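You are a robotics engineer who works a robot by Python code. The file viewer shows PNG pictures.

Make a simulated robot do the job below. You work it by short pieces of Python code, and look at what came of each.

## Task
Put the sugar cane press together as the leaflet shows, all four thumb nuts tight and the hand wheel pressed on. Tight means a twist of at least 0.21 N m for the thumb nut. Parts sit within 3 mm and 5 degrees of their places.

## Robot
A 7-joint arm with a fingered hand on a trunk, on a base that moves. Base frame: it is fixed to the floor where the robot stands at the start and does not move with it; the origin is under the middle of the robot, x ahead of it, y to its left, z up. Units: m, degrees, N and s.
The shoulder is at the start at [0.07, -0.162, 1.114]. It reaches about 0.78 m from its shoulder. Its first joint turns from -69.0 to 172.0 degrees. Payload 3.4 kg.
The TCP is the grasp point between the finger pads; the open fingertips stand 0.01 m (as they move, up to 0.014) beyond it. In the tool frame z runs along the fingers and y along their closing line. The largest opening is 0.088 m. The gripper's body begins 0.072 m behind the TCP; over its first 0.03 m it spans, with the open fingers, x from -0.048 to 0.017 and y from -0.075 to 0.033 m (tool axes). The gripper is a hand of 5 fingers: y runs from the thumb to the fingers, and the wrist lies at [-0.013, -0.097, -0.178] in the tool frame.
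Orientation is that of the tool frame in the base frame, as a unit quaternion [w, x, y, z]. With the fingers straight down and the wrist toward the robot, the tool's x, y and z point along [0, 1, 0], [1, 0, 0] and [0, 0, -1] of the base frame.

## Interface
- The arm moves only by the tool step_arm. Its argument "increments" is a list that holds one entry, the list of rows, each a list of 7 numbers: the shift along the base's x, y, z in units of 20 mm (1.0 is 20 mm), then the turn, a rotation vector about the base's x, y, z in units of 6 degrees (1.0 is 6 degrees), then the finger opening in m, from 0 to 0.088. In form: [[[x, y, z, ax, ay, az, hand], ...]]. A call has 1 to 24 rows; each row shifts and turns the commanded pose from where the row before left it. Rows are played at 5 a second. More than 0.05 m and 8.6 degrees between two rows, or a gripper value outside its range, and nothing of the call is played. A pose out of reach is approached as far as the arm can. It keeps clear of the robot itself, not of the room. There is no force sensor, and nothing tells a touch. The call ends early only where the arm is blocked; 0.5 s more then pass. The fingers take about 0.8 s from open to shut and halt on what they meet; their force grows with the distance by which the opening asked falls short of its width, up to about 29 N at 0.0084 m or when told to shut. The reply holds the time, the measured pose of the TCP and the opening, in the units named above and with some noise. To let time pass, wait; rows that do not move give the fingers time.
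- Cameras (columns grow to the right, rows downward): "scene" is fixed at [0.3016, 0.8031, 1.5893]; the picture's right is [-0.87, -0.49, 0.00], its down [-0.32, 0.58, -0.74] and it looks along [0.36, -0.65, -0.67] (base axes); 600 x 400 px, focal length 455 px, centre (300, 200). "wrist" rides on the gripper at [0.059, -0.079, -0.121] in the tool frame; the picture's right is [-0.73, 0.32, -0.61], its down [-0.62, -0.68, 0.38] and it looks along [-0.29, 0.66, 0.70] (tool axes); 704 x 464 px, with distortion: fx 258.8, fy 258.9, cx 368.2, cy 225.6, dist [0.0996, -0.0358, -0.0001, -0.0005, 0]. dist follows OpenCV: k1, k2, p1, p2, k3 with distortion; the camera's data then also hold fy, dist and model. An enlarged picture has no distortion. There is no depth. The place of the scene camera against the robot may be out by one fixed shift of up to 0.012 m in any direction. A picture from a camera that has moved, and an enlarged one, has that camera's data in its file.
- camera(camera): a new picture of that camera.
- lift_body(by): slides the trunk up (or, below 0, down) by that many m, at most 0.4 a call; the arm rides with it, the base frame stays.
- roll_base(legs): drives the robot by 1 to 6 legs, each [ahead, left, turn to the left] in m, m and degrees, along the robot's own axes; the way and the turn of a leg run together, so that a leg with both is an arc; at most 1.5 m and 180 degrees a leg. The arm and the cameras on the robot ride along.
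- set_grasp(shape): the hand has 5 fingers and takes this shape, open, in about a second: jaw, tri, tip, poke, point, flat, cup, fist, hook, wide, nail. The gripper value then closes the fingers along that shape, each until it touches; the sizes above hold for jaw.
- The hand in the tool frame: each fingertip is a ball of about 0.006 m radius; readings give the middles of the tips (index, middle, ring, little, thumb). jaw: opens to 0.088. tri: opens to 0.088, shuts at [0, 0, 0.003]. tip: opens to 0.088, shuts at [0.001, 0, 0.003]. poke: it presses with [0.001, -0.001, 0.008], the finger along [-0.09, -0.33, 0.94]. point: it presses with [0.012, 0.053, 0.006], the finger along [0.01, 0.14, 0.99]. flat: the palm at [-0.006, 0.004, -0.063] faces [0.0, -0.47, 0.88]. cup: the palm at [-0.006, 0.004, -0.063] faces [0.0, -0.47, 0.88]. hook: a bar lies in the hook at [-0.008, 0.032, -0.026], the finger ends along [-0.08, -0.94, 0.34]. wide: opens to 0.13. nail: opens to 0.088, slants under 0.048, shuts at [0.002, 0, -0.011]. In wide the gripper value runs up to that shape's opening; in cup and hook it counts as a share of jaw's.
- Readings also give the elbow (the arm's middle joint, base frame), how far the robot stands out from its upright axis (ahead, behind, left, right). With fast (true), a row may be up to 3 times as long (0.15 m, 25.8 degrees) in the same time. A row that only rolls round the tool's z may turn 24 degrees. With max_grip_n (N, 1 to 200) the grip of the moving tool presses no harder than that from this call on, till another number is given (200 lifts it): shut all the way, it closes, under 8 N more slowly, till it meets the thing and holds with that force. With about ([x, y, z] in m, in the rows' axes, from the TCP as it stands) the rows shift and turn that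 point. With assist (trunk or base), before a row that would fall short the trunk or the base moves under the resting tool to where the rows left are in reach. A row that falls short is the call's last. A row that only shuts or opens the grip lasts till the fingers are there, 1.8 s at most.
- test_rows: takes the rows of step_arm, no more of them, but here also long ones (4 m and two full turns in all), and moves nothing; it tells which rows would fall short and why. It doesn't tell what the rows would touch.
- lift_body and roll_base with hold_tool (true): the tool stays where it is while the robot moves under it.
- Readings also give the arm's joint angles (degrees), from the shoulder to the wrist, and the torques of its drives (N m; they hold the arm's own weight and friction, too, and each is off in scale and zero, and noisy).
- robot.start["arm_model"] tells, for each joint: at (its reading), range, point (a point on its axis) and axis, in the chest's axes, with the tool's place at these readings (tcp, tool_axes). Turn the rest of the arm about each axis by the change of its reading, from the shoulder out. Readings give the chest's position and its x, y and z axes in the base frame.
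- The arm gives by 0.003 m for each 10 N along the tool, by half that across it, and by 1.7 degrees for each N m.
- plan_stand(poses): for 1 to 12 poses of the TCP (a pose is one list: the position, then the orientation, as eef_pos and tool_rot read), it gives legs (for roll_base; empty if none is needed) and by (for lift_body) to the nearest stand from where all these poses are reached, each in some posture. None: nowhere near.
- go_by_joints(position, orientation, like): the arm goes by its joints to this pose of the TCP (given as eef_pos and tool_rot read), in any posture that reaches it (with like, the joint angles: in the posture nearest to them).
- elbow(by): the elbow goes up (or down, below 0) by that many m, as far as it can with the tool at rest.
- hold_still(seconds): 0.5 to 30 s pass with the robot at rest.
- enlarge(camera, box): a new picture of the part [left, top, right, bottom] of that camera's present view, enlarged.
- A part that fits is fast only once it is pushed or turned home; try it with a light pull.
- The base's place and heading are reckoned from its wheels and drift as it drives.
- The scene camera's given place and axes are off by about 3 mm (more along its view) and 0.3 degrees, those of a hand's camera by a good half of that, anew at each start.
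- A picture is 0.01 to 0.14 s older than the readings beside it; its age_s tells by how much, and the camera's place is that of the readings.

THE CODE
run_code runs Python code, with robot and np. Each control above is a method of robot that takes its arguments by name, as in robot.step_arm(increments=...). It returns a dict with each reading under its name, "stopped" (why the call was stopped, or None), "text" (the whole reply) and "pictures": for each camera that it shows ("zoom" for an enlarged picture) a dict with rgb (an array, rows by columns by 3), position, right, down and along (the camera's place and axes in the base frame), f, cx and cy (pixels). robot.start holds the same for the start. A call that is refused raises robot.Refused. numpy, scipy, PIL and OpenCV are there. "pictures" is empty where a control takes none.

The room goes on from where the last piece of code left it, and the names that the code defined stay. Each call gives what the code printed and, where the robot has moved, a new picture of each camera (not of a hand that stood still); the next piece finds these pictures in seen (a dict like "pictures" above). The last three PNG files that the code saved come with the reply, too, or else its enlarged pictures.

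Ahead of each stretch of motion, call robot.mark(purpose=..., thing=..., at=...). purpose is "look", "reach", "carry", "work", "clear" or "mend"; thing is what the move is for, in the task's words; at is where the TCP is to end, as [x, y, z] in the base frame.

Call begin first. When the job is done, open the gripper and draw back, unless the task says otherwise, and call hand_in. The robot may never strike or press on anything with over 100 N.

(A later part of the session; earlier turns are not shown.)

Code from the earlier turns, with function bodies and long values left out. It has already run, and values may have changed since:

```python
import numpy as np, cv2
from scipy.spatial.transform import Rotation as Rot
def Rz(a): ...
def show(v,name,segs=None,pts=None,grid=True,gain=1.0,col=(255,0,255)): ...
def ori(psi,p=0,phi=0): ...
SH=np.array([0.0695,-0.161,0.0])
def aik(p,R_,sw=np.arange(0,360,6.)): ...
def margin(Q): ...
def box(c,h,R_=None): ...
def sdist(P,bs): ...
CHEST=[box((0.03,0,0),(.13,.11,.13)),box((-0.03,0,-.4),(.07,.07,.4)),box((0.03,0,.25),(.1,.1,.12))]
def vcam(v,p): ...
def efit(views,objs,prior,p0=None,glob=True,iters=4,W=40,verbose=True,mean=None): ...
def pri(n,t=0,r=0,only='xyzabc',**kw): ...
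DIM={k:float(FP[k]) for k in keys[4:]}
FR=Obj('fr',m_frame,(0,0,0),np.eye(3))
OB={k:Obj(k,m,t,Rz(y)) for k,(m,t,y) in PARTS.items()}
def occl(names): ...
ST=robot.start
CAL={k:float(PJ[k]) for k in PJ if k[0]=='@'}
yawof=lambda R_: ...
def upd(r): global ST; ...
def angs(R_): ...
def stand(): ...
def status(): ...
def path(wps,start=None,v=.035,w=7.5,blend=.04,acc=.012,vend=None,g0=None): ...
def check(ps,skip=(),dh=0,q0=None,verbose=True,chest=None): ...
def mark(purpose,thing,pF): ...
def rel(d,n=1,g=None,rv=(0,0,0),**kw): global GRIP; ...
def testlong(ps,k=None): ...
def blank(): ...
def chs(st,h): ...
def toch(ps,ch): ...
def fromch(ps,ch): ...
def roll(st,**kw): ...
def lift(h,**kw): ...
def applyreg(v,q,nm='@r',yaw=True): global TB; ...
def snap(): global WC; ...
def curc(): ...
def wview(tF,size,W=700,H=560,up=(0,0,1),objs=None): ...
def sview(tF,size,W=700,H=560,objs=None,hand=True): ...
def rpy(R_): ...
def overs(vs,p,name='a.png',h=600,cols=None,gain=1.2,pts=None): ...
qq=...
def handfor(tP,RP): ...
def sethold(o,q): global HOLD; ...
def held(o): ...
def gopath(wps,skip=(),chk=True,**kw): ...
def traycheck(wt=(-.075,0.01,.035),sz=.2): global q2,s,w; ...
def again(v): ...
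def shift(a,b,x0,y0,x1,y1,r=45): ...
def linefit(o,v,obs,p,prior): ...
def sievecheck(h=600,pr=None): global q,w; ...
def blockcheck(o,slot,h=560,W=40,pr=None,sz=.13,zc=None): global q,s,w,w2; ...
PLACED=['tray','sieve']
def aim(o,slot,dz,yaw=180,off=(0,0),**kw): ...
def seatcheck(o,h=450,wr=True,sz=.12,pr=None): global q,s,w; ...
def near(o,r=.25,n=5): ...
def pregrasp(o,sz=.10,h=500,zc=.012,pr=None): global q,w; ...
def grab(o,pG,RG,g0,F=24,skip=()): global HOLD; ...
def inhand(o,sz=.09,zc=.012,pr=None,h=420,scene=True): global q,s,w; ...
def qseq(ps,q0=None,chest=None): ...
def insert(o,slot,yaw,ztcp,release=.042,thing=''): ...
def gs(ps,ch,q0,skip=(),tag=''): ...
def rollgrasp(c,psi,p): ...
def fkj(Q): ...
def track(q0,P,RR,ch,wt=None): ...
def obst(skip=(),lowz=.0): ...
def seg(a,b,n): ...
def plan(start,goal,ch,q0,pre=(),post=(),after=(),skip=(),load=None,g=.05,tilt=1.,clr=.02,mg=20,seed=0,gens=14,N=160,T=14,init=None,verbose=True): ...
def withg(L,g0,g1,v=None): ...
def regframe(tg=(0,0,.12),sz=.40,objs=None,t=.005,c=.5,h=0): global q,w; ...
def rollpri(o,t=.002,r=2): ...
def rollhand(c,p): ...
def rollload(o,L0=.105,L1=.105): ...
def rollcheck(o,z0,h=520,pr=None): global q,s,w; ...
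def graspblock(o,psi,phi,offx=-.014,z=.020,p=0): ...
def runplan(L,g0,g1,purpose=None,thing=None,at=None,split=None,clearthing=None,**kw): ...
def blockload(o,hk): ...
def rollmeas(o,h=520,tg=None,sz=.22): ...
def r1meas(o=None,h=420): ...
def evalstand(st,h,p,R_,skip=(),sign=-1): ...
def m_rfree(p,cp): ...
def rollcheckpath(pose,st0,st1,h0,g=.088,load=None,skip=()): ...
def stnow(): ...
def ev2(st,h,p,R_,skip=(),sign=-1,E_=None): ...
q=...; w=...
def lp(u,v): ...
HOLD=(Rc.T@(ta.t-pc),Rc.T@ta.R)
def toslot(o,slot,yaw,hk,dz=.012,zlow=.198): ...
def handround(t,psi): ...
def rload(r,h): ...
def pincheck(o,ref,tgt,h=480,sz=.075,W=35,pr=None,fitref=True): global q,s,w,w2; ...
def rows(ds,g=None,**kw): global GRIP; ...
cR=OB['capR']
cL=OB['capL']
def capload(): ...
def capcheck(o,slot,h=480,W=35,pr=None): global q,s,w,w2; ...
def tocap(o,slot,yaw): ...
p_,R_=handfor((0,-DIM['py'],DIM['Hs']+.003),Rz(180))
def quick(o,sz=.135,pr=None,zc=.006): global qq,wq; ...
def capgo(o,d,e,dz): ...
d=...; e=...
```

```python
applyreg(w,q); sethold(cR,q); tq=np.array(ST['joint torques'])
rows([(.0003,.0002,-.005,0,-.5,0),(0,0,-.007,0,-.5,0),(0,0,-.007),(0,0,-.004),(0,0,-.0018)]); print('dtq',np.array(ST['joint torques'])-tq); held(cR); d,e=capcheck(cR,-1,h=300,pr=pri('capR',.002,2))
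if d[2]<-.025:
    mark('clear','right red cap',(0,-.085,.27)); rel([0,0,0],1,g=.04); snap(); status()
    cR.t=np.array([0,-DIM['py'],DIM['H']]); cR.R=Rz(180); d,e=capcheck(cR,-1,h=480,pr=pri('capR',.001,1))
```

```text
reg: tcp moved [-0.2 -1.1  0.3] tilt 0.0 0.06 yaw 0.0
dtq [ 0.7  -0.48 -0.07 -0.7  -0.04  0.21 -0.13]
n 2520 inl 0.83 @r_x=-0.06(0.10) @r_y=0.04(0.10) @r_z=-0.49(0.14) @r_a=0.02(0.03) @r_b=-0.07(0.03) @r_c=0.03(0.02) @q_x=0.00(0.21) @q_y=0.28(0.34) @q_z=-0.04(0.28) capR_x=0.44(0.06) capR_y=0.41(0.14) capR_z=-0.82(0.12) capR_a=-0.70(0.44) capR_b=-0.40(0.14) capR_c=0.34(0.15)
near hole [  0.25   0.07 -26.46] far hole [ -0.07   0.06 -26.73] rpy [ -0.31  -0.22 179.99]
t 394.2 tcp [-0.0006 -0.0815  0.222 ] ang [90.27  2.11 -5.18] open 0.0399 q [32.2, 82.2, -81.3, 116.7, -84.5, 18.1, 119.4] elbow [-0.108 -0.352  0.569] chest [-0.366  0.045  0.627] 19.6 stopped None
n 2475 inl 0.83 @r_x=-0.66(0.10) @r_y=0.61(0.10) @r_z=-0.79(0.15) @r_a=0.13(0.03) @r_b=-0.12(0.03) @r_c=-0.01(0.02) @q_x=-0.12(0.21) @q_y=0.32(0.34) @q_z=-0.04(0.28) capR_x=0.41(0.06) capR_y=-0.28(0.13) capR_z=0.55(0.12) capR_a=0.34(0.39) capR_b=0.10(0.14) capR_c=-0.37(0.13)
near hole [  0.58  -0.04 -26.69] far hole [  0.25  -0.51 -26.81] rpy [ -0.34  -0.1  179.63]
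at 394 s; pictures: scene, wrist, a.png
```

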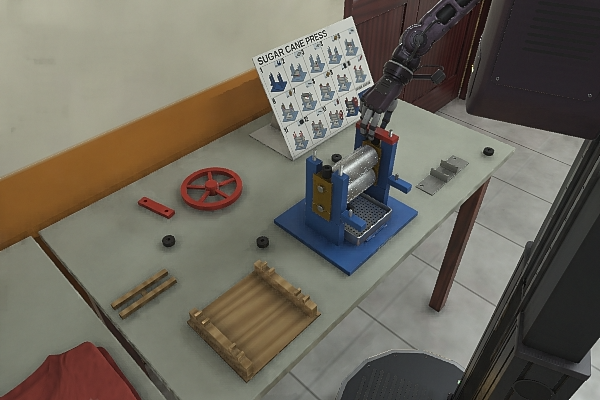

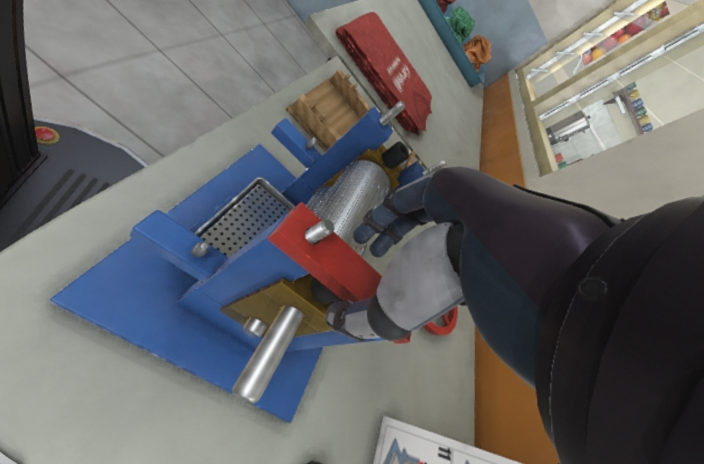

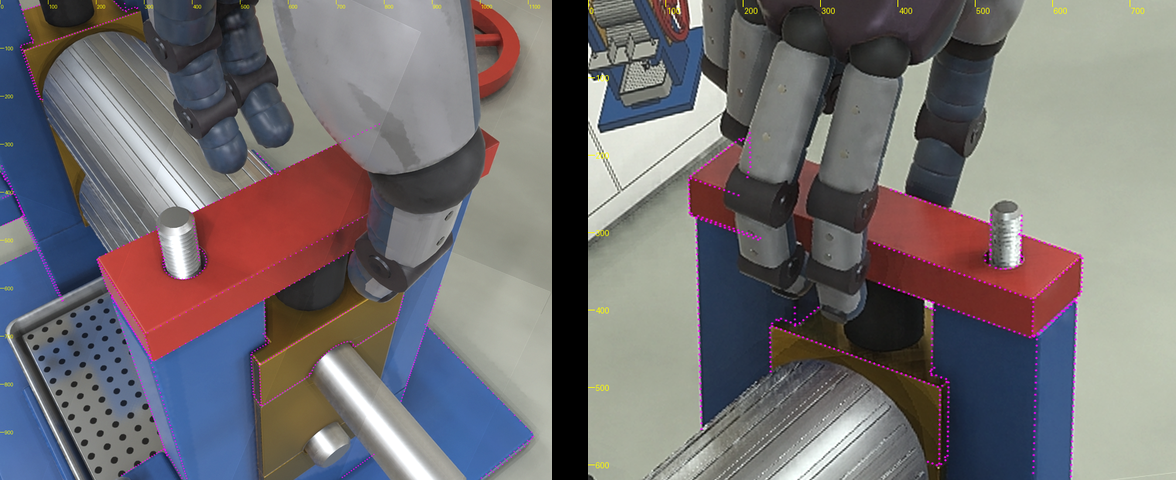

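```python
applyreg(w,q); cR.t=cR.pose(q)[0]; PLACED.append('capR')
print({k:v for k,v in ST.items() if k not in('pictures','text')})
c,A=stand(); pts=[c*[1,1,0]+A@np.array([x,y,z]) for x in(.04,-.1) for y in(-.07,.07) for z in(-.5,-.25,0)]
v=wview(c*[1,1,0]+[0.1,0,-.3],1.1,900,900); d_=vcam(v,CAL); d_['rgb']=np.clip(v['rgb']*1.6,0,255).astype(np.uint8); show(d_,'a.png',pts=pts)
s_=sview(c*[1,1,0]+[0.05,0,-.2],1.2,800,900); d_=vcam(s_,CAL); d_['rgb']=np.clip(s_['rgb']*1.6,0,255).astype(np.uint8); show(d_,'b.png',pts=pts)
```

```text
reg: tcp moved [-0.4  0.8 -0.5] tilt 0.13 -0.12 yaw -0.01
{'stopped': None, 'time_s': 394.2, 'eef_pos': [0.5703, -0.0275, 1.0213], 'tool_rot': [0.047, 0.118, 0.992, 0.013], 'gripper_width': 0.0399, 'shape': 'tri', 'fingertips': [[0.0082, 0.0263, 0.0041], [-0.008, 0.0261, 0.0028], [-0.0203, -0.0047, -0.0475], [-0.0299, -0.0066, -0.0517], [0.0003, -0.0267, 0.0024]], 'joint angles': [32.2, 82.2, -81.3, 116.7, -84.5, 18.1, 119.4], 'joint torques': [4.74, 7.51, 2.67, 1.98, 0.24, -0.15, 0.1], 'elbow': [0.4017, -0.2647, 1.3683], "joints allow a turn about the tool's z of": [0.0, -180.0], 'trunk travel left (down, up)': [-0.914, 0.026], 'robot x, y, heading': [0.2449, 0.1849, 5.7], 'stands out': [0.35, 0.261, 0.261, 0.531], 'chest position': [0.2457, 0.1821, 1.4268], 'chest axes': [[0.9947, 0.1028, 0.0], [-0.1028, 0.9947, 0.0023], [0.0002, -0.0023, 1.0]]}
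at 394 s; pictures: a.png, b.png
```

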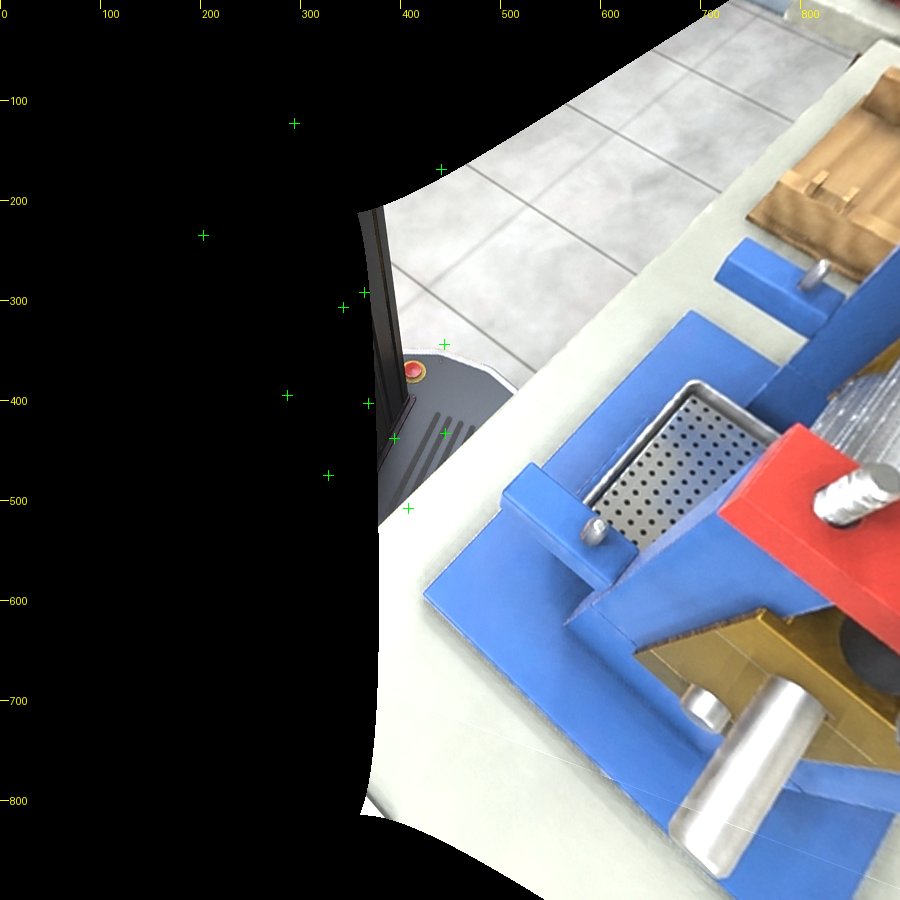

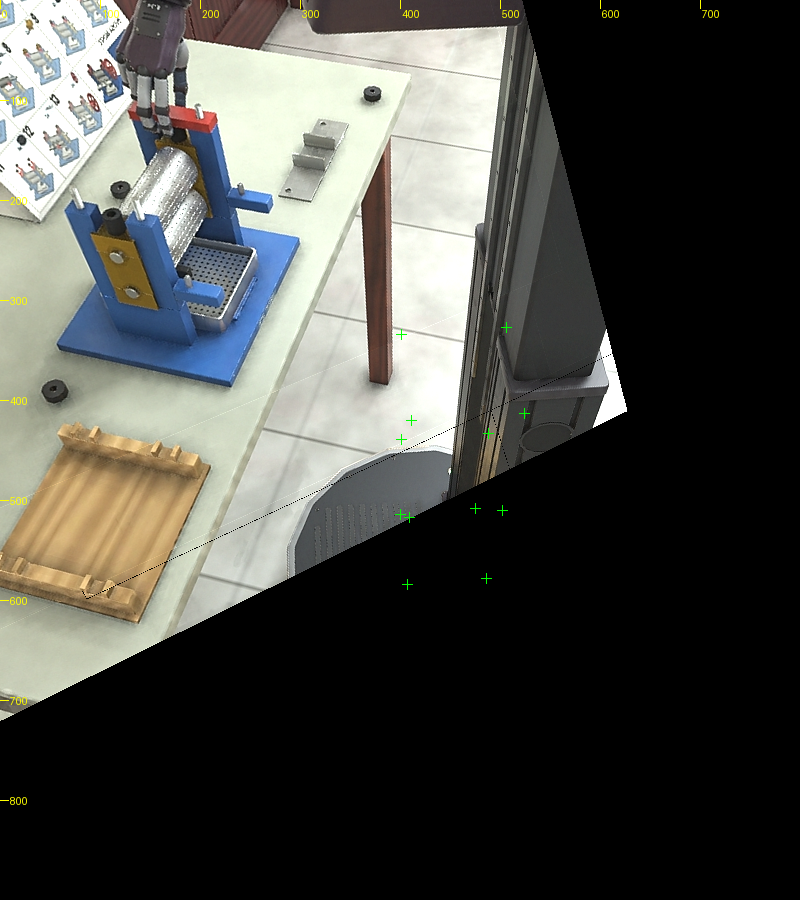

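```python
def strokes(pn,ch,psi0,mg=14,step=8,span=200):
    """for every swivel at psi0: reachable range of psi by least-motion tracking"""
    s_=aik(ch[1].T@(pn-ch[0]),ch[1].T@ori(psi0),np.arange(0,360,10.))
    if s_ is None: return []
    Q,el,_=s_; k=(margin(Q)>mg)&(Q[:,3]>20); Q=Q[k]
    if not len(Q): return []
    out=[]; n=span//step
    for sg in(1,-1):
        RR=np.array([ori(psi0+sg*step*(i+1)) for i in range(n)]); P=np.tile(pn,(n,1))
        QQ,PS,ER=track(Q,np.tile(P,(len(Q),1,1)),np.tile(RR,(len(Q),1,1,1)),ch)
        u=np.linspace(0,1,4)[:,None,None,None]; fa=PS[:,:,3]*(1-u)+PS[:,:,5]*u
        cl=sdist((fa-ch[0])@ch[1],CHEST[:1]+CHEST[2:]).min(0)-.05
        dq=np.abs(np.diff(np.concatenate([Q[:,None],QQ],1),axis=1)).max(2)
        ok=(margin(QQ)>mg)&(QQ[:,:,3]>20)&(ER<.002)&(cl>.01)&(dq<step*2.2)
        out.append(np.cumprod(ok,1).sum(1)*step)
    return [(int(a+b),psi0+int(a),psi0-int(b),q_.round(0)) for a,b,q_ in zip(out[0],out[1],Q)]
ch=chs((0,0,0),.643); res=[]
for D in(.28,.32,.36,.40,.44):
    for az in(-75,-55,-35,-15,5,25):
        pn=np.array([SH[0]+D*np.cos(np.radians(az)),SH[1]+D*np.sin(np.radians(az)),.24]); r=[]
        for p0 in(az+40,az+100,az-20): r+=strokes(pn,ch,p0)
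        r.sort(key=lambda a:-a[0]); r2_=[a for a in r if a[3][0]<110 and -135<a[3][2]<40]
        print(D,az,r[0] if r else None,'|',r2_[0] if r2_ else None)
blank()
```

```text
0.28 -75 (216, 177, -39, array([-13., 102., -82., 105.,  72.,  41.,  -7.])) | (216, 177, -39, array([-13., 102., -82., 105.,  72.,  41.,  -7.]))
0.28 -55 (88, 125, 37, array([  71.,  101., -129.,  105.,  -22.,   20.,   68.])) | (88, 125, 37, array([  71.,  101., -129.,  105.,  -22.,   20.,   68.]))
0.28 -35 (96, 85, -11, array([-38.,  36.,  20., 125.,  40., -54.,   1.])) | (96, 85, -11, array([-38.,  36.,  20., 125.,  40., -54.,   1.]))
0.28 -15 (96, 97, 1, array([-19.,  59., -14., 125.,  35., -45.,  16.])) | (96, 97, 1, array([-19.,  59., -14., 125.,  35., -45.,  16.]))
0.28 5 (104, 125, 21, array([ 25.,  62., -66., 125.,  32., -42.,  24.])) | (104, 125, 21, array([ 25.,  62., -66., 125.,  32., -42.,  24.]))
0.28 25 (120, 161, 41, array([ 45.,  50., -91., 125.,  34., -43.,  20.])) | (120, 161, 41, array([ 45.,  50., -91., 125.,  34., -43.,  20.]))
0.32 -75 (176, 133, -43, array([-17., 102., -77., 118., 137.,  51., -13.])) | (176, 133, -43, array([-17., 102., -77., 118., 137.,  51., -13.]))
0.32 -55 (88, 109, 21, array([  69.,   98., -125.,   96.,  -18.,   26.,   66.])) | (88, 109, 21, array([  69.,   98., -125.,   96.,  -18.,   26.,   66.]))
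0.32 -35 (96, 77, -19, array([-34.,  47.,  15., 118.,  43., -49.,   7.])) | (96, 77, -19, array([-34.,  47.,  15., 118.,  43., -49.,   7.]))
0.32 -15 (104, 97, -7, array([ -0.,  66., -33., 118.,  38., -39.,  23.])) | (104, 97, -7, array([ -0.,  66., -33., 118.,  38., -39.,  23.]))
0.32 5 (104, 117, 13, array([ 33.,  59., -70., 118.,  39., -41.,  20.])) | (104, 117, 13, array([ 33.,  59., -70., 118.,  39., -41.,  20.]))
0.32 25 (112, 145, 33, array([ 49.,  45., -90., 118.,  40., -43.,  17.])) | (112, 145, 33, array([ 49.,  45., -90., 118.,  40., -43.,  17.]))
0.36 -75 (136, 93, -43, array([-17., 103., -76., 110., 133.,  44.,  -6.])) | (136, 93, -43, array([-17., 103., -76., 110., 133.,  44.,  -6.]))
0.36 -55 (88, 49, -39, array([-39.,  35.,  37., 110.,  48., -52.,  -1.])) | (88, 49, -39, array([-39.,  35.,  37., 110.,  48., -52.,  -1.]))
0.36 -35 (96, 69, -27, array([-28.,  57.,   7., 110.,  47., -42.,  11.])) | (96, 69, -27, array([-28.,  57.,   7., 110.,  47., -42.,  11.]))
0.36 -15 (96, 89, -7, array([ 12.,  65., -42., 110.,  46., -38.,  18.])) | (96, 89, -7, array([ 12.,  65., -42., 110.,  46., -38.,  18.]))
0.36 5 (104, 117, 13, array([ 40.,  55., -73., 110.,  46., -40.,  15.])) | (104, 117, 13, array([ 40.,  55., -73., 110.,  46., -40.,  15.]))
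0.36 25 (104, 137, 33, array([ 53.,  40., -90., 110.,  47., -42.,  12.])) | (104, 137, 33, array([ 53.,  40., -90., 110.,  47., -42.,  12.]))
0.4 -75 (112, 61, -51, array([-20., 103., -71., 101., 126.,  38.,   3.])) | (112, 61, -51, array([-20., 103., -71., 101., 126.,  38.,   3.]))
0.4 -55 (88, 41, -47, array([-40.,  46.,  32., 101.,  53., -45.,   2.])) | (88, 41, -47, array([-40.,  46.,  32., 101.,  53., -45.,   2.]))
0.4 -35 (88, 61, -27, array([-18.,  60.,   1., 101.,  54., -41.,   6.])) | (88, 61, -27, array([-18.,  60.,   1., 101.,  54., -41.,   6.]))
0.4 -15 (96, 81, -15, array([ 24.,  63., -50., 101.,  53., -37.,  11.])) | (96, 81, -15, array([ 24.,  63., -50., 101.,  53., -37.,  11.]))
0.4 5 (104, 109, 5, array([ 46.,  50., -75., 101.,  54., -39.,   9.])) | (104, 109, 5, array([ 46.,  50., -75., 101.,  54., -39.,   9.]))
0.4 25 (96, 129, 33, array([ 55.,  35., -89., 101.,  54., -41.,   7.])) | (96, 129, 33, array([ 55.,  35., -89., 101.,  54., -41.,   7.]))
0.44 -75 (88, 37, -51, array([152.,  78., 117.,  91., 117.,  33.,  16.])) | (88, 37, -51, array([-28., 102., -63.,  91., 117.,  33.,  16.]))
0.44 -55 (96, -59, -155, array([ 51.,  -3.,  98., 100., -32., -55., -31.])) | (88, 1, -87, array([  71.,   93., -124.,   91.,    6.,   -7.,   94.]))
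0.44 -35 (88, 53, -35, array([ -6.,  61.,  -8.,  91.,  61., -40.,  -0.])) | (88, 53, -35, array([ -6.,  61.,  -8.,  91.,  61., -40.,  -0.]))
0.44 -15 (88, 73, -15, array([ 34.,  60., -57.,  91.,  62., -36.,   3.])) | (88, 73, -15, array([ 34.,  60., -57.,  91.,  62., -36.,   3.]))
0.44 5 (96, 101, 5, array([ 51.,  45., -77.,  91.,  62., -38.,   1.])) | (96, 101, 5, array([ 51.,  45., -77.,  91.,  62., -38.,   1.]))
0.44 25 (96, 121, 25, array([ 57.,  29., -88.,  91.,  61., -40.,  -0.])) | (96, 121, 25, array([ 57.,  29., -88.,  91.,  61., -40.,  -0.]))
at 394 s; pictures: z.png
```

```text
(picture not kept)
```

```python
CHEST[1]=box((-0.16,0,-.4),(.075,.09,.8))
n1,n2,n3,n4=[OB['nut%d'%i] for i in(1,2,3,4)]
T={'capL':(cL.t+[0,0,.012],ori(103.2,3,-6)),'slotL':(np.array([0,.0847,.222]),ori(90,3,-6)),'slotLhi':(np.array([0,.0847,.28]),ori(90,3,-6))}
E_=obst(); res=[]
for x in(-.36,-.33,-.30,-.27,-.24):
  for y in(0.05,.1,.15,.2,.25,.3):
    if np.hypot(x+.12,y-.5)<.31: continue
    for hd in(20,35,50,65,80):
        best={}
        for k,(p_,R_) in T.items():
            r=[(ev2((x,y,hd),h,p_,R_,E_=E_,sign=0),h) for h in((.36,.4,.44,.48) if k=='capL' else (.64,))]; r=[(a[0],h) for a,h in r if a]
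            best[k]=max(r) if r else (0,0)
        res.append((sum(v[0] for v in best.values())+2*min(v[0] for v in best.values()),(x,y,hd),{k:(round(float(v[0])*1000),v[1]) for k,v in best.items()}))
for r in sorted(res,key=lambda r:-r[0])[:16]: print(round(r[0],3),r[1],r[2])
blank()
```

```text
0.295 (-0.3, 0.2, 50) {'capL': (70, 0.36), 'slotL': (65, 0.64), 'slotLhi': (53, 0.64)}
0.291 (-0.3, 0.2, 65) {'capL': (70, 0.4), 'slotL': (58, 0.64), 'slotLhi': (54, 0.64)}
0.281 (-0.27, 0.2, 50) {'capL': (70, 0.44), 'slotL': (62, 0.64), 'slotLhi': (50, 0.64)}
0.278 (-0.3, 0.15, 65) {'capL': (70, 0.4), 'slotL': (53, 0.64), 'slotLhi': (51, 0.64)}
0.14 (-0.36, 0.25, 50) {'capL': (0, 0), 'slotL': (70, 0.64), 'slotLhi': (70, 0.64)}
0.14 (-0.36, 0.3, 20) {'capL': (0, 0), 'slotL': (70, 0.64), 'slotLhi': (70, 0.64)}
0.14 (-0.36, 0.3, 35) {'capL': (0, 0), 'slotL': (70, 0.64), 'slotLhi': (70, 0.64)}
0.14 (-0.36, 0.3, 50) {'capL': (0, 0), 'slotL': (70, 0.64), 'slotLhi': (70, 0.64)}
0.137 (-0.36, 0.25, 20) {'capL': (0, 0), 'slotL': (70, 0.64), 'slotLhi': (67, 0.64)}
0.137 (-0.36, 0.25, 35) {'capL': (0, 0), 'slotL': (70, 0.64), 'slotLhi': (67, 0.64)}
0.136 (-0.33, 0.25, 50) {'capL': (0, 0), 'slotL': (70, 0.64), 'slotLhi': (66, 0.64)}
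0.132 (-0.36, 0.2, 50) {'capL': (0, 0), 'slotL': (70, 0.64), 'slotLhi': (62, 0.64)}
0.132 (-0.36, 0.2, 20) {'capL': (0, 0), 'slotL': (70, 0.64), 'slotLhi': (62, 0.64)}
0.132 (-0.33, 0.25, 35) {'capL': (0, 0), 'slotL': (70, 0.64), 'slotLhi': (62, 0.64)}
0.131 (-0.33, 0.25, 20) {'capL': (0, 0), 'slotL': (70, 0.64), 'slotLhi': (61, 0.64)}
0.131 (-0.27, 0.15, 65) {'capL': (70, 0.44), 'slotL': (61, 0.64), 'slotLhi': (0, 0)}
at 394 s; pictures: z.png
```

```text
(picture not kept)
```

```python
K=(-.295,.205,52); K2=(-.385,.22,38); q0=np.array(ST['joint angles']); pc,Rc=curc(); ch0=stand()
for hC,phi in((.40,-5),(.38,-5),(.42,-5)):
    RG=ori(103.2,3,phi); pG=cL.t+[0,0,.0118]; RS=ori(90,3,phi); pS=np.array([0,.0847,.26]); chC=chs(K,hC); dz=.64-hC; ch2=chs(K2,.64)
    pre_=(pG+[0,0,.075],RG,0.); goal=fromch(toch([pre_],chC),ch0)[0]; ride=fromch(toch([(pG+[0,0,.03],RG,0)],chC),ch2)[0]
    aft=[([pre_[:2],(pG,RG),(pG+[0,0,.03],RG)],chC),([ride[:2],(pS+[0,0,.02],RS),(np.r_[pS[:2],.222],RS)],ch2)]
    print(hC,phi,goal[0],ride[0],angs(ride[1]),end=' '); A_=plan((pc,Rc),goal[:2],ch0,q0,pre=[(pc+[0,0.0,.04],Rc)],after=aft,tilt=.5,g=.04,skip=['capL'],gens=10)
    ps=path([(pG,RG,.04)],start=pre_[:2]); print('    ',track(A_[1],np.array([a[0] for a in ps])[None],np.array([a[1] for a in ps])[None],chC)[0][0,-1].round(0))
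rollcheckpath(goal,stnow(),K,ch0[0][2],g=.045); blank()
```

```text
0.4 -5 [ 0.2488 -0.2241  0.3128] [0.2841 0.157  0.2818] [89.2  3.  -5. ] plan cost 0.45 len 0.29 (direct 0.29) margin 18 (step 22/23 j3) hand 0.024 arm 0.048 tilt 1 yaw -3 q [ 54.  68. -65.  53. -54.  61.  94.] end [  62.   97. -129.  111.   22.   13.   15.]
     [ 49.  58. -63.  35. -50.  61.  80.]
0.38 -5 [ 0.2488 -0.2241  0.3328] [0.2841 0.157  0.3018] [89.2  3.  -5. ] plan cost 0.45 len 0.30 (direct 0.29) margin 15 (step 22/23 j3) hand 0.027 arm 0.035 tilt 3 yaw -3 q [ 55.  70. -63.  55. -56.  63.  97.] end [  65.   97. -132.  111.   19.   13.   18.]
     [ 49.  61. -62.  41. -52.  61.  85.]
0.42 -5 [ 0.2488 -0.224   0.2928] [0.2841 0.157  0.2618] [89.2  3.  -5. ] plan cost 0.47 len 0.29 (direct 0.29) margin 15 (step 14/23 j4) hand 0.024 arm 0.063 tilt 1 yaw -1 q [ 53.  66. -68.  49. -51.  60.  90.] end [  60.   97. -127.  111.   24.   13.   14.]
     [ 50.  53. -66.  25. -47.  63.  74.]
drive clearance [0.118 0.1   0.084 0.076 0.089 0.11  0.123 0.108 0.096 0.085 0.077]
at 394 s; pictures: z.png
```

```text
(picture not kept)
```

```python
hC,phi=.40,-5
RG=ori(103.2,3,phi); pG=cL.t+[0,0,.0118]; RS=ori(90,3,phi); chC=chs(K,hC)
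pre_=(pG+[0,0,.075],RG,0.); goal=fromch(toch([pre_],chC),ch0)[0]; ride=fromch(toch([(pG+[0,0,.03],RG,0)],chC),ch2)[0]
aft=[([pre_[:2],(pG,RG),(pG+[0,0,.03],RG)],chC),([ride[:2],(pS+[0,0,.02],RS),(np.r_[pS[:2],.222],RS)],ch2)]
A_=plan((pc,Rc),goal[:2],ch0,q0,pre=[(pc+[0,0.0,.04],Rc)],after=aft,tilt=.5,g=.04,skip=['capL'])
if runplan(A_[0],.04,.044,'reach','left red cap',pG,split=pc+[0,0.0,.04],clearthing='right red cap',blend=.02):
    roll(K); snap(); status()
    w=wview((.27,.33,0),.5,1000,900,objs=[cL,n4,n3,OB['wheel']]); q=efit([w],None,pri('@r',.012,.15,c=1.2,z=.002),p0=CAL,W=60); overs([w],q,h=560)
```

```text
plan cost 0.45 len 0.29 (direct 0.29) margin 18 (step 22/23 j3) hand 0.024 arm 0.048 tilt 2 yaw -1 q [ 54.  68. -65.  53. -54.  61.  94.] end [  62.   97. -129.  111.   22.   13.   15.]
           margin  21@15/15 j6 step  9 q4min  53  [ 59.  69. -75.  53. -49.  60.  92.]
t 398.1 tcp [ 0.2476 -0.2215  0.3114] ang [70.95  3.05 -5.08] open 0.0434 q [52.2, 68.4, -62.7, 54.3, -55.3, 60.9, 94.5] elbow [-0.045 -0.301  0.553] chest [-0.365  0.046  0.628] 19.6 stopped None
t 400.5 tcp [0.3711 0.3128 0.3106] ang [103.64   3.1   -5.04] open 0.0434 q [52.2, 68.5, -62.7, 54.3, -55.3, 60.7, 94.8] elbow [0.169 0.085 0.553] chest [-0.29   0.205  0.628] 52.5 stopped None
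n 638 inl 0.94 @r_x=0.45(1.01) @r_y=-0.28(0.98) @r_z=0.43(0.53) @r_a=-0.03(0.14) @r_b=-0.01(0.14) @r_c=-0.14(0.06)
at 401 s; pictures: scene, wrist, a.png
```

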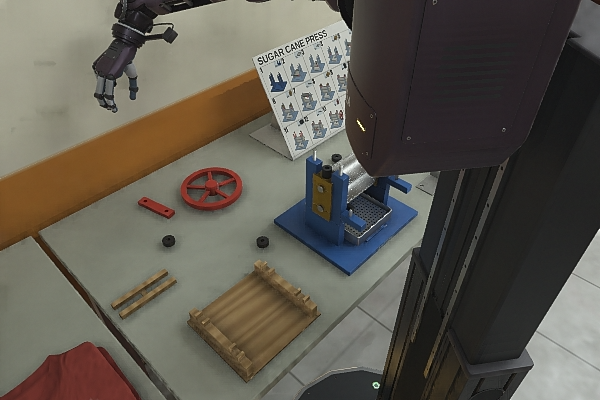

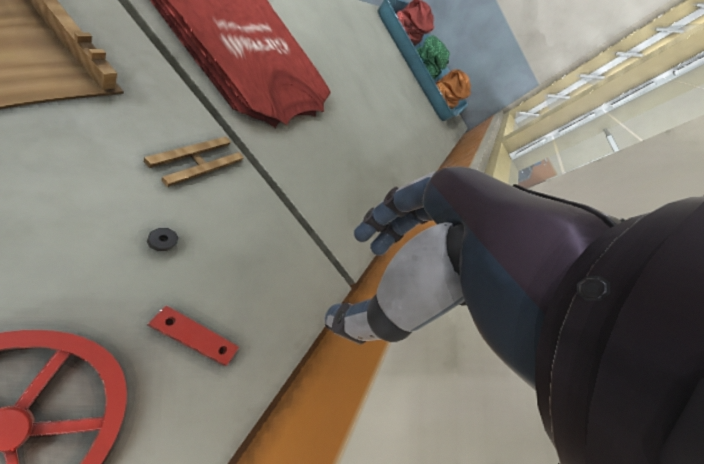

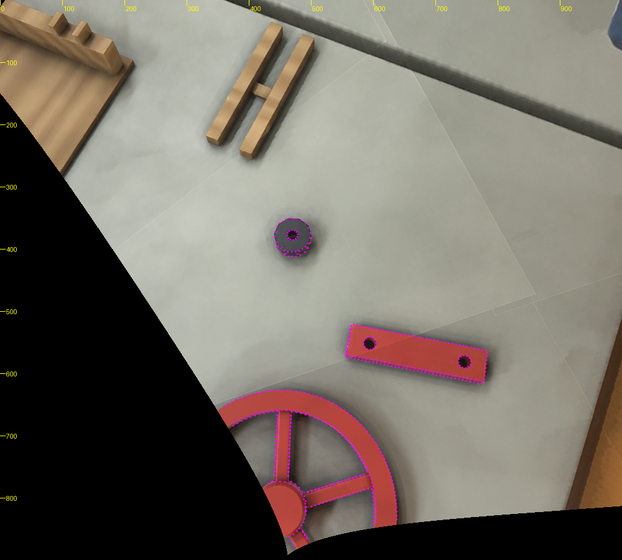

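```python
applyreg(w,q); c,A=stand(); pts=[c+A@np.array([x,y,z]) for x in(.16,-.1) for y in(-.11,.11) for z in(-.13,.13)]
s_=sview(c+[0,0,-.1],.7,800,700,hand=False); d_=vcam(s_,CAL); d_['rgb']=np.clip(s_['rgb']*1.8,0,255).astype(np.uint8); show(d_,'b.png',pts=pts)
```

```text
reg: tcp moved [ 0.7 -0.5  0.4] tilt -0.03 -0.01 yaw -0.14
at 401 s; pictures: b.png
```

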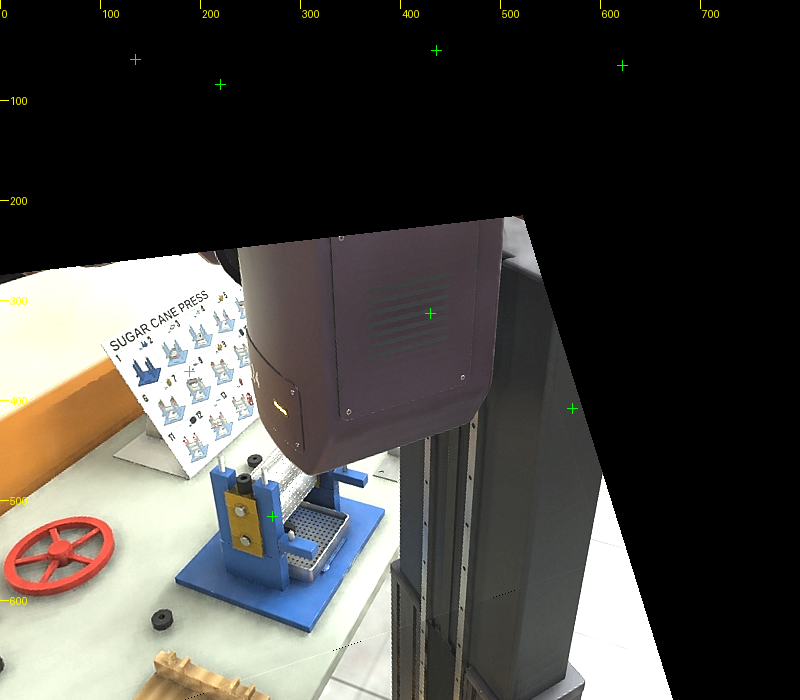

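```python
lift(hC); snap(); status(); pregrasp(cL,.15,h=450,zc=.006)
RG=ori(yawof(cL.R)+90,3,-4.5); pG=cL.t+[0,0,.0118]; ps=path([(pG+[0,0,.022],RG,.04),(pG,RG,.037)],start=curc(),v=.016); check(ps,['capL']); testlong(ps)
```

```text
t 403.9 tcp [0.3713 0.311  0.0843] ang [103.5    3.1   -5.04] open 0.0434 q [51.9, 68.3, -62.5, 54.0, -55.2, 60.8, 94.5] elbow [0.168 0.084 0.33 ] chest [-0.29   0.205  0.401] 52.3 stopped None
n 313 inl 0.95 @r_x=-0.20(0.43) @r_y=-2.03(0.42) @r_z=0.06(0.41) @r_a=-0.01(0.12) @r_b=0.01(0.11) @r_c=-0.00(0.12) capL_c=0.03(0.17)
reg: tcp moved [-0.2 -2.1  0. ] tilt -0.01 0.01 yaw -0.0
rows 6 margin 20 bad [] {'arm': (0.0492, 'stud11', 6), 'wrist': (0.0747, 'wallback', 0), 'fing': (0.0025, 'table', 6)} q [ 49.  59. -66.  38. -48.  60.  82.]
every row is in reach
at 404 s; pictures: scene, wrist, a.png
```

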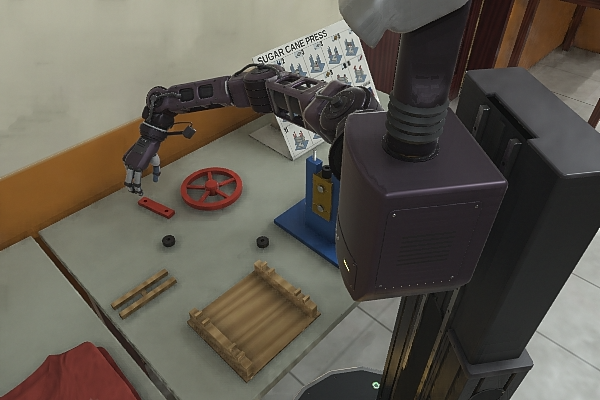

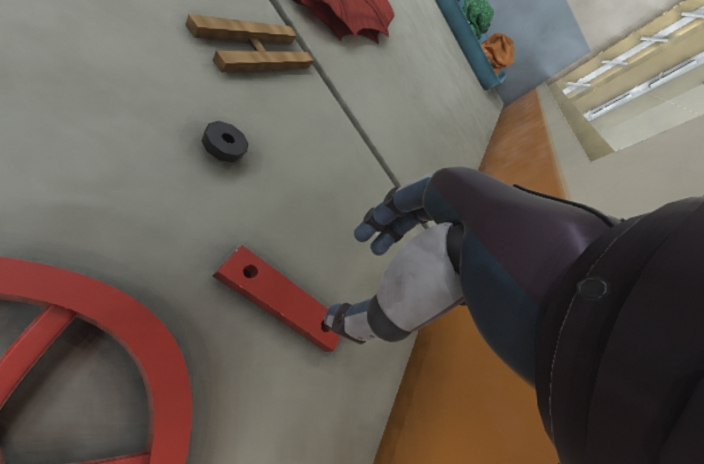

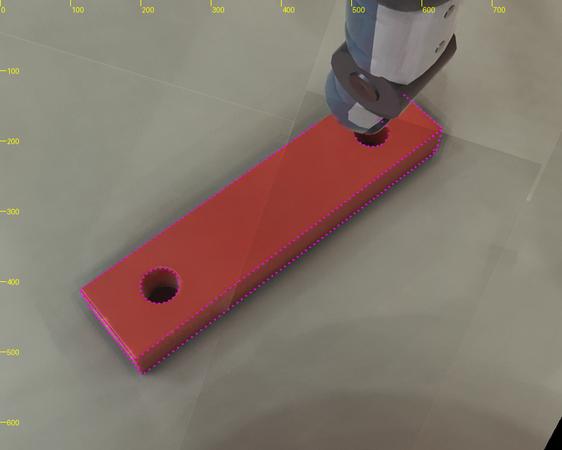

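```python
RG=ori(yawof(cL.R)+90,3,-4); pG=cL.t+[0,0,.0113]
grab(cL,pG,RG,.037,F=18); status()
mark('carry','left red cap',(0,DIM['py'],.222))
pc,Rc=curc(); gopath([(pc+[0,0,.03],Rc,0.)],chk=False,v=.016,acc=.008); inhand(cL,sz=.13,zc=.006,scene=True,pr=pri('capL',.002,4),h=420)
for yw in(0,180): print(yw,angs(handfor((0,0,0),Rz(yw))[1]))
```

```text
rows 6 margin 20 bad [] {'arm': (0.0501, 'stud11', 6), 'wrist': (0.0734, 'wallback', 6), 'fing': (0.002, 'table', 6)} q [ 49.  59. -67.  37. -47.  61.  81.]
  miss cam [ 0.3 -1.4  0.1] eef [ 0.4 -0.1  0.5] deg [-0.01 -0.25 -0.26]
open 0.0144 [[0.0083, 0.0104, 0.0044], [-0.0072, 0.0108, 0.0027], [-0.0195, -0.0067, -0.0509], [-0.0297, -0.0077, -0.0566], [0.0006, -0.0214, 0.0017]]
t 407.5 tcp [0.3711 0.3048 0.0118] ang [102.9    2.89  -4.45] open 0.0144 q [46.9, 58.7, -61.1, 37.4, -51.7, 61.0, 82.4] elbow [0.163 0.12  0.29 ] chest [-0.29   0.203  0.402] 52.3 stopped None
  miss cam [ 0.   1.3 -0.1] eef [-0.5  0.6 -0.9] deg [ 0.08 -0.01  0.08]
n 345 inl 0.88 capL_x=0.73(0.85) capL_y=-4.07(0.44) capL_z=-1.14(0.83) capL_a=1.38(0.64) capL_b=-0.55(0.41) capL_c=-1.51(0.25) @r_x=-0.98(0.86) @r_y=1.38(0.62) @r_z=0.31(0.91) @r_a=0.02(0.10) @r_b=0.01(0.10) @r_c=0.02(0.10)
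reg: tcp moved [-1.   1.4  0.3] tilt 0.02 0.01 yaw 0.02
[0.3702 0.303  0.0287] [ 1.31 -0.87 11.8 ] hold [ 0.0006 -0.0042  0.0123]
0 [91.17  1.61 -3.39]
180 [-88.83   1.61  -3.39]
at 409 s; pictures: scene, wrist, a.png
```

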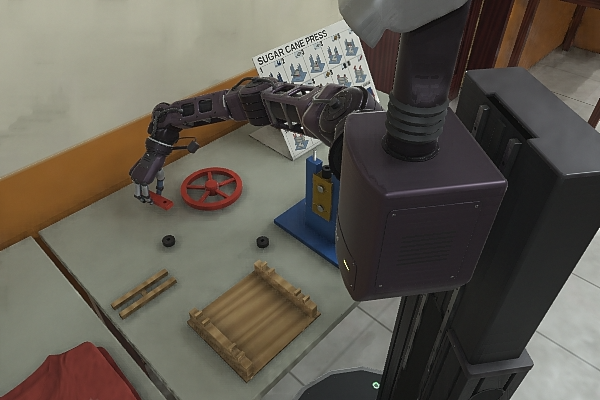

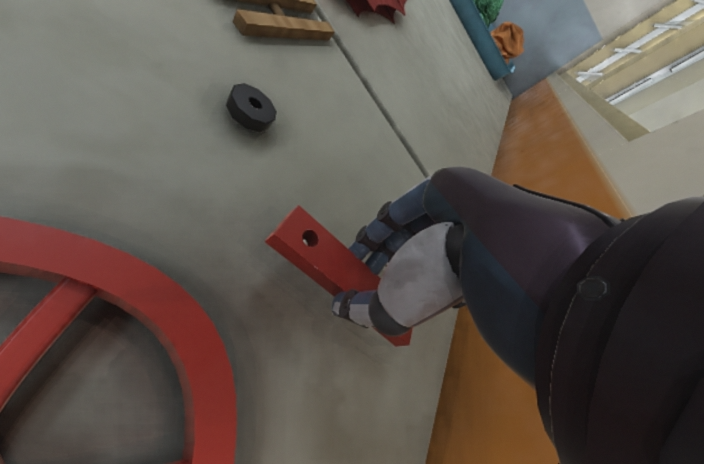

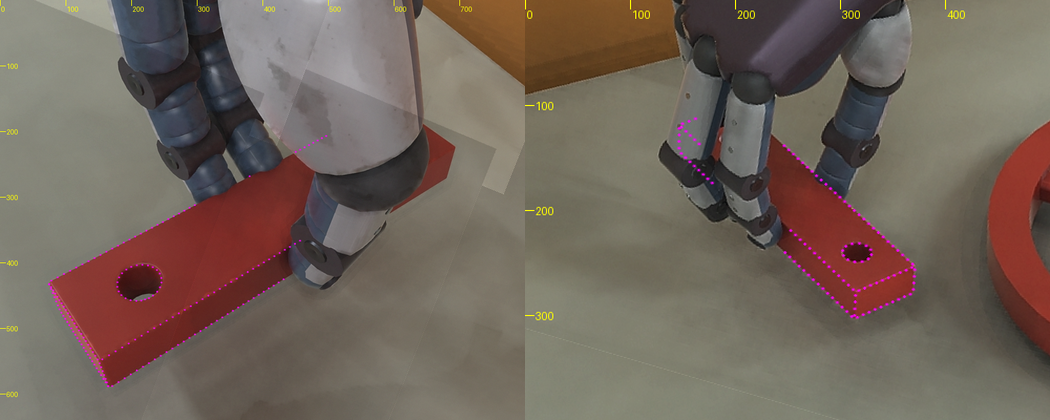

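```python
lift(.64); roll(K2); snap(); held(cL); status()
w=wview((.22,.22,0),.5,1000,900,objs=[n4,n3,OB['wheel'],FR]+occl(['capL'])); q=efit([w],None,pri('@r',.006,.15,c=.6,z=.002),p0=CAL,W=50); applyreg(w,q); held(cL)
d,e=tocap(cL,1,0)
```

```text
t 414.3 tcp [0.2875 0.1532 0.2789] ang [88.51  2.98 -4.12] open 0.0146 q [47.6, 63.5, -60.7, 45.8, -53.3, 60.6, 88.3] elbow [0.036 0.006 0.543] chest [-0.379  0.218  0.641] 37.9 stopped None
n 1038 inl 0.94 @r_x=-2.30(0.70) @r_y=-0.93(0.66) @r_z=-0.89(0.36) @r_a=0.01(0.10) @r_b=-0.04(0.09) @r_c=-0.12(0.05)
reg: tcp moved [-2.1 -1.1 -0.8] tilt 0.01 -0.04 yaw -0.12
plan cost 0.34 len 0.29 (direct 0.29) margin 23 (step 13/16 j4) hand 0.019 arm 0.183 tilt 1 yaw 3 q [  48.   96. -115.  113.   15.   11.   24.] end [  48.   96. -115.  113.   15.   11.   24.]
           margin  19@0/17 j6 step 60 q4min  44  [ 13. 102. -80. 119.  29.  12.  13.]
t 418.1 tcp [-0.0023  0.0884  0.2572] ang [91.34  1.5  -3.3 ] open 0.0142 q [35.1, 101.7, -99.4, 119.1, 2.9, 10.6, 37.2] elbow [-0.058 -0.123  0.666] chest [-0.381  0.217  0.639] 37.8 stopped None
n 2039 inl 0.83 @r_x=2.35(0.19) @r_y=0.20(0.23) @r_z=-0.95(0.19) @r_a=0.00(0.05) @r_b=-0.01(0.04) @r_c=0.05(0.07) @q_x=0.07(0.23) @q_y=0.08(0.28) @q_z=-0.04(0.28) capL_x=1.98(0.08) capL_y=-0.32(0.12) capL_z=-0.70(0.12) capL_a=-1.33(0.37) capL_b=2.90(0.14) capL_c=7.21(0.14)
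near hole [ 0.35 -6.98 10.56] far hole [-0.64  1.99  6.66] rpy [-1.24  3.1   7.16]
at 418 s; pictures: scene, wrist, a.png
```

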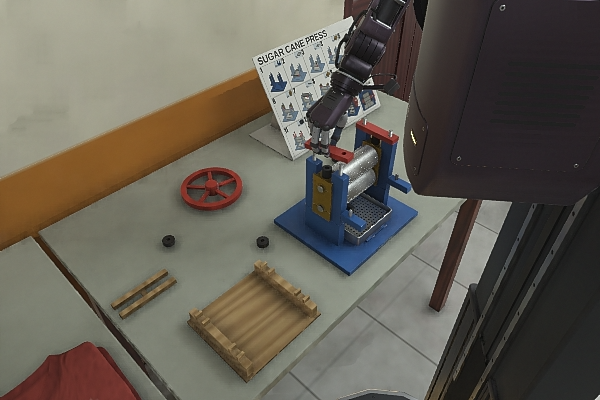

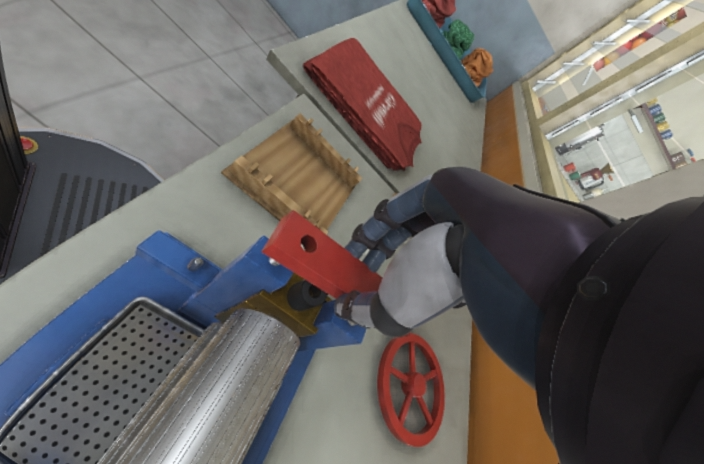

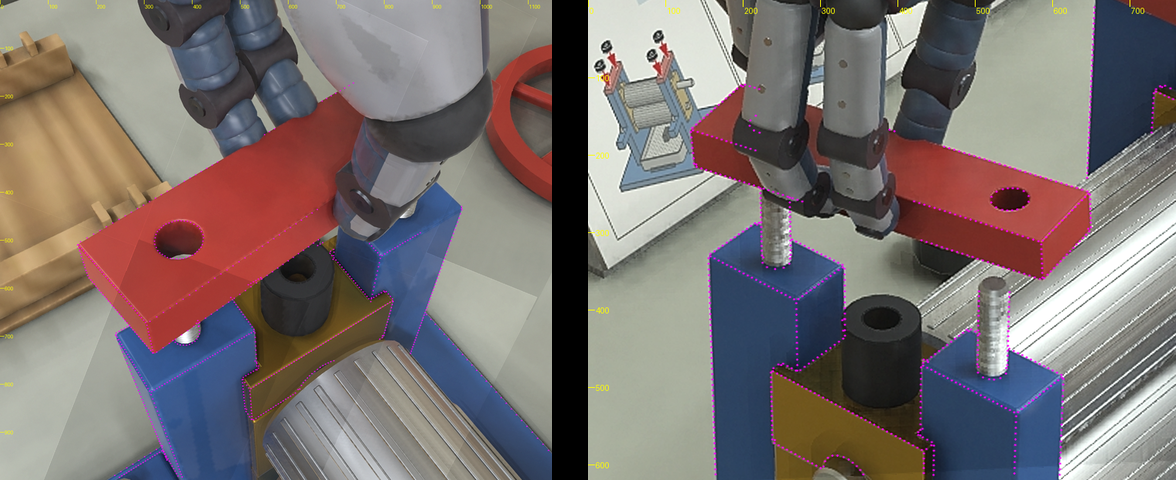

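```python
print(np.array(ST['fingertips'])[[0,1,4]].round(4).tolist())
applyreg(w,q); sethold(cL,q); p_,R_=handfor((0,DIM['py'],DIM['Hs']+.0038),Rz(0))
gopath([(p_,R_,0.)],chk=False,v=.005,w=3,acc=.003); held(cL); print(np.array(ST['fingertips'])[[0,1,4]].round(4).tolist()); d,e=capcheck(cL,1,h=400,pr=pri('capL',.0015,2.5))
```

```text
[[0.0096, 0.0088, 0.0034], [-0.007, 0.0108, 0.0026], [-0.0014, -0.0199, 0.0021]]
reg: tcp moved [ 2.3  0.3 -0.9] tilt 0.0 -0.01 yaw 0.05
  miss cam [-1.7  0.5  0.6] eef [-1.7  1.2  0.4] deg [ 0.09 -0.18  0.27]
[[0.0094, 0.0097, 0.0034], [-0.007, 0.0108, 0.0026], [0.0008, -0.0196, 0.0013]]
n 2039 inl 0.86 @r_x=0.05(0.17) @r_y=0.05(0.24) @r_z=1.32(0.20) @r_a=0.06(0.06) @r_b=-0.02(0.04) @r_c=-0.20(0.07) @q_x=0.02(0.23) @q_y=0.14(0.28) @q_z=0.00(0.28) capL_x=-0.94(0.07) capL_y=0.64(0.12) capL_z=0.84(0.12) capL_a=1.32(0.40) capL_b=-0.47(0.14) capL_c=-6.02(0.13)
near hole [-2.23  4.79  4.83] far hole [-2.92 -2.43  5.57] rpy [ 1.43 -0.59 -5.76]
at 419 s; pictures: scene, wrist, a.png
```

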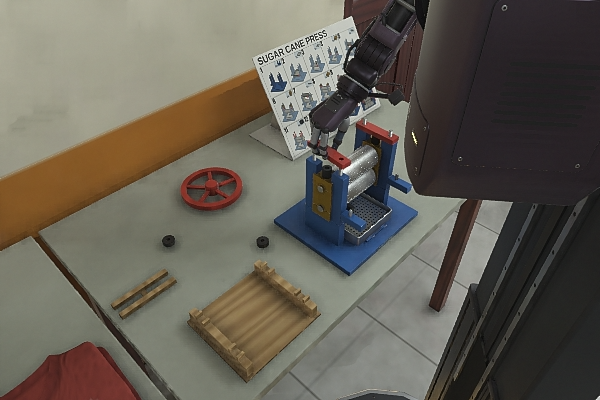

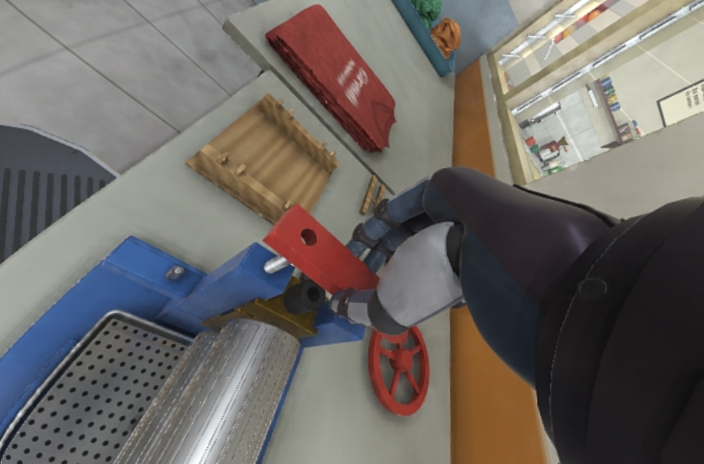

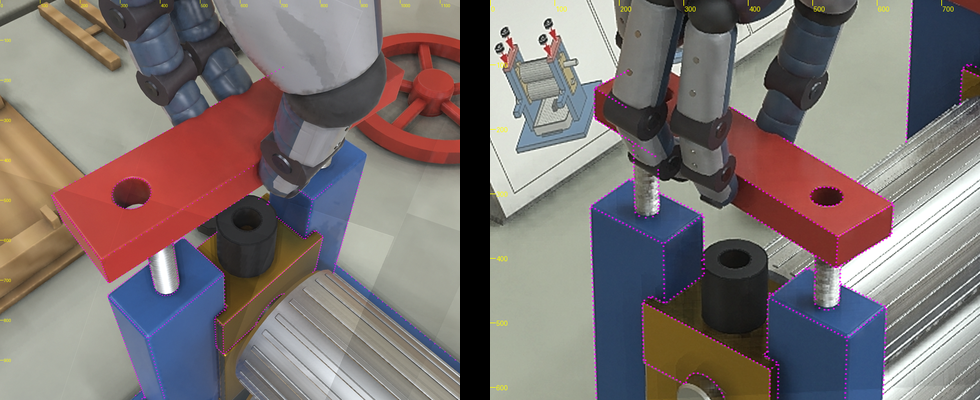

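```python
applyreg(w,q); sethold(cL,q)
rows([(-d[0]/2,-d[1]/2,-.0012,0,0,2.0),(-d[0]/2,-d[1]/2,-.0012,0,0,2.0)]); held(cL); print(np.array(ST['fingertips'])[[0,1,4]].round(4).tolist()); d,e=capcheck(cL,1,h=400,pr=pri('capL',.0015,2.5))
```

```text
reg: tcp moved [ 0.4 -0.1  1.4] tilt 0.06 -0.02 yaw -0.2
[[0.0094, 0.0097, 0.0034], [-0.007, 0.0108, 0.0026], [0.0008, -0.0196, 0.0013]]
n 2083 inl 0.82 @r_x=-0.97(0.17) @r_y=-0.39(0.24) @r_z=-0.78(0.19) @r_a=-0.06(0.06) @r_b=-0.04(0.04) @r_c=0.08(0.07) @q_x=0.01(0.23) @q_y=0.15(0.28) @q_z=0.02(0.28) capL_x=-0.81(0.07) capL_y=-0.47(0.12) capL_z=-0.68(0.12) capL_a=-0.34(0.39) capL_b=-0.06(0.14) capL_c=0.93(0.14)
near hole [1.51 1.57 2.1 ] far hole [1.17 0.3  2.89] rpy [ 1.38 -0.63 -1.01]
at 421 s; pictures: scene, wrist, a.png
```

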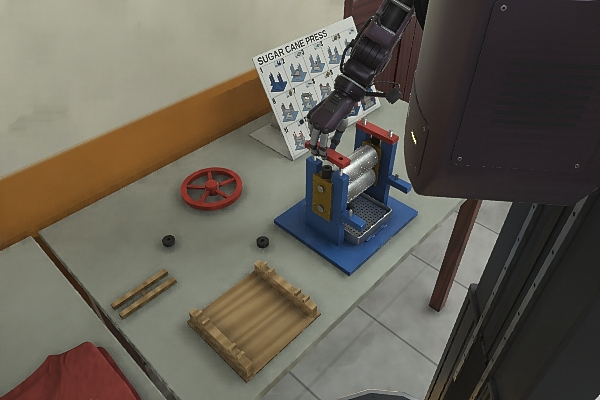

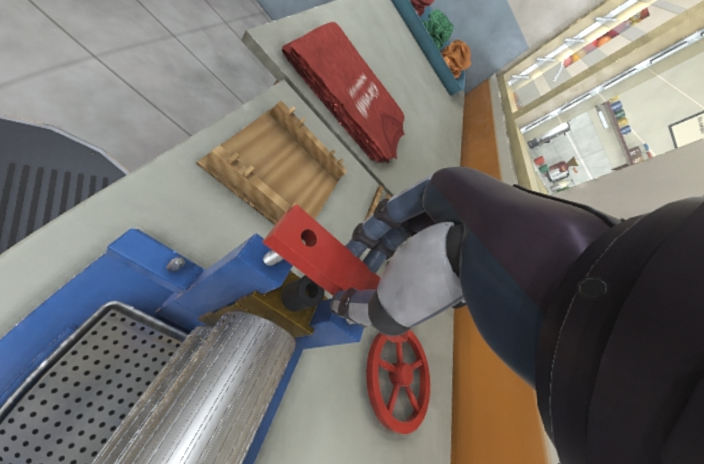

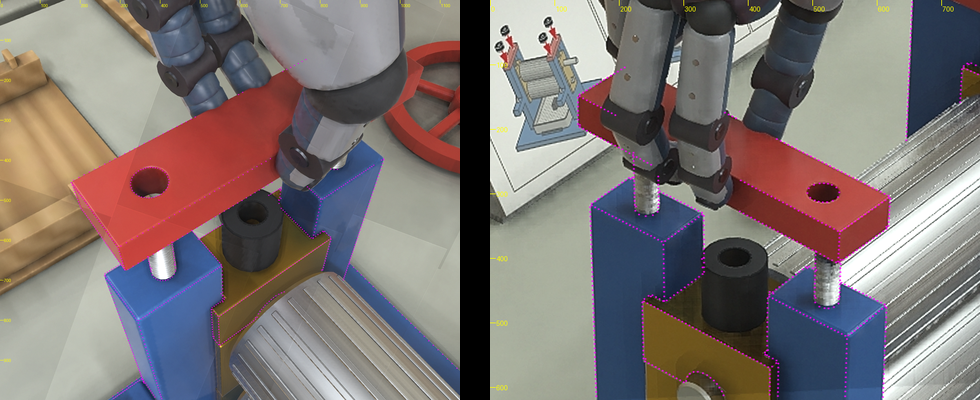

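```python
applyreg(w,q); sethold(cL,q); tq=np.array(ST['joint torques'])
rows([(-d[0],-d[1],-.0005),(0,0,-.002),(0,0,-.003)]); held(cL); print('dtq',np.array(ST['joint torques'])-tq,np.array(ST['fingertips'])[[0,1,4]].round(4).tolist()); d,e=capcheck(cL,1,h=400,pr=pri('capL',.002,2.5))
```

```text
reg: tcp moved [-1.  -0.4 -0.8] tilt -0.06 -0.04 yaw 0.08
dtq [ 0.4  -0.69  0.15 -0.35  0.05  0.02 -0.05] [[0.0075, 0.0113, 0.0037], [-0.007, 0.0108, 0.0026], [0.0008, -0.0196, 0.0013]]
n 1951 inl 0.83 @r_x=0.92(0.18) @r_y=-0.63(0.24) @r_z=0.18(0.19) @r_a=-0.05(0.06) @r_b=0.02(0.04) @r_c=-0.13(0.07) @q_x=0.04(0.23) @q_y=0.12(0.28) @q_z=-0.09(0.28) capL_x=1.30(0.07) capL_y=-0.71(0.12) capL_z=-0.02(0.12) capL_a=-0.30(0.40) capL_b=-0.13(0.14) capL_c=-0.59(0.14)
near hole [ 1.19  0.83 -4.23] far hole [ 0.84 -1.04 -3.28] rpy [ 1.07 -0.76 -1.48]
at 422 s; pictures: scene, wrist, a.png
```

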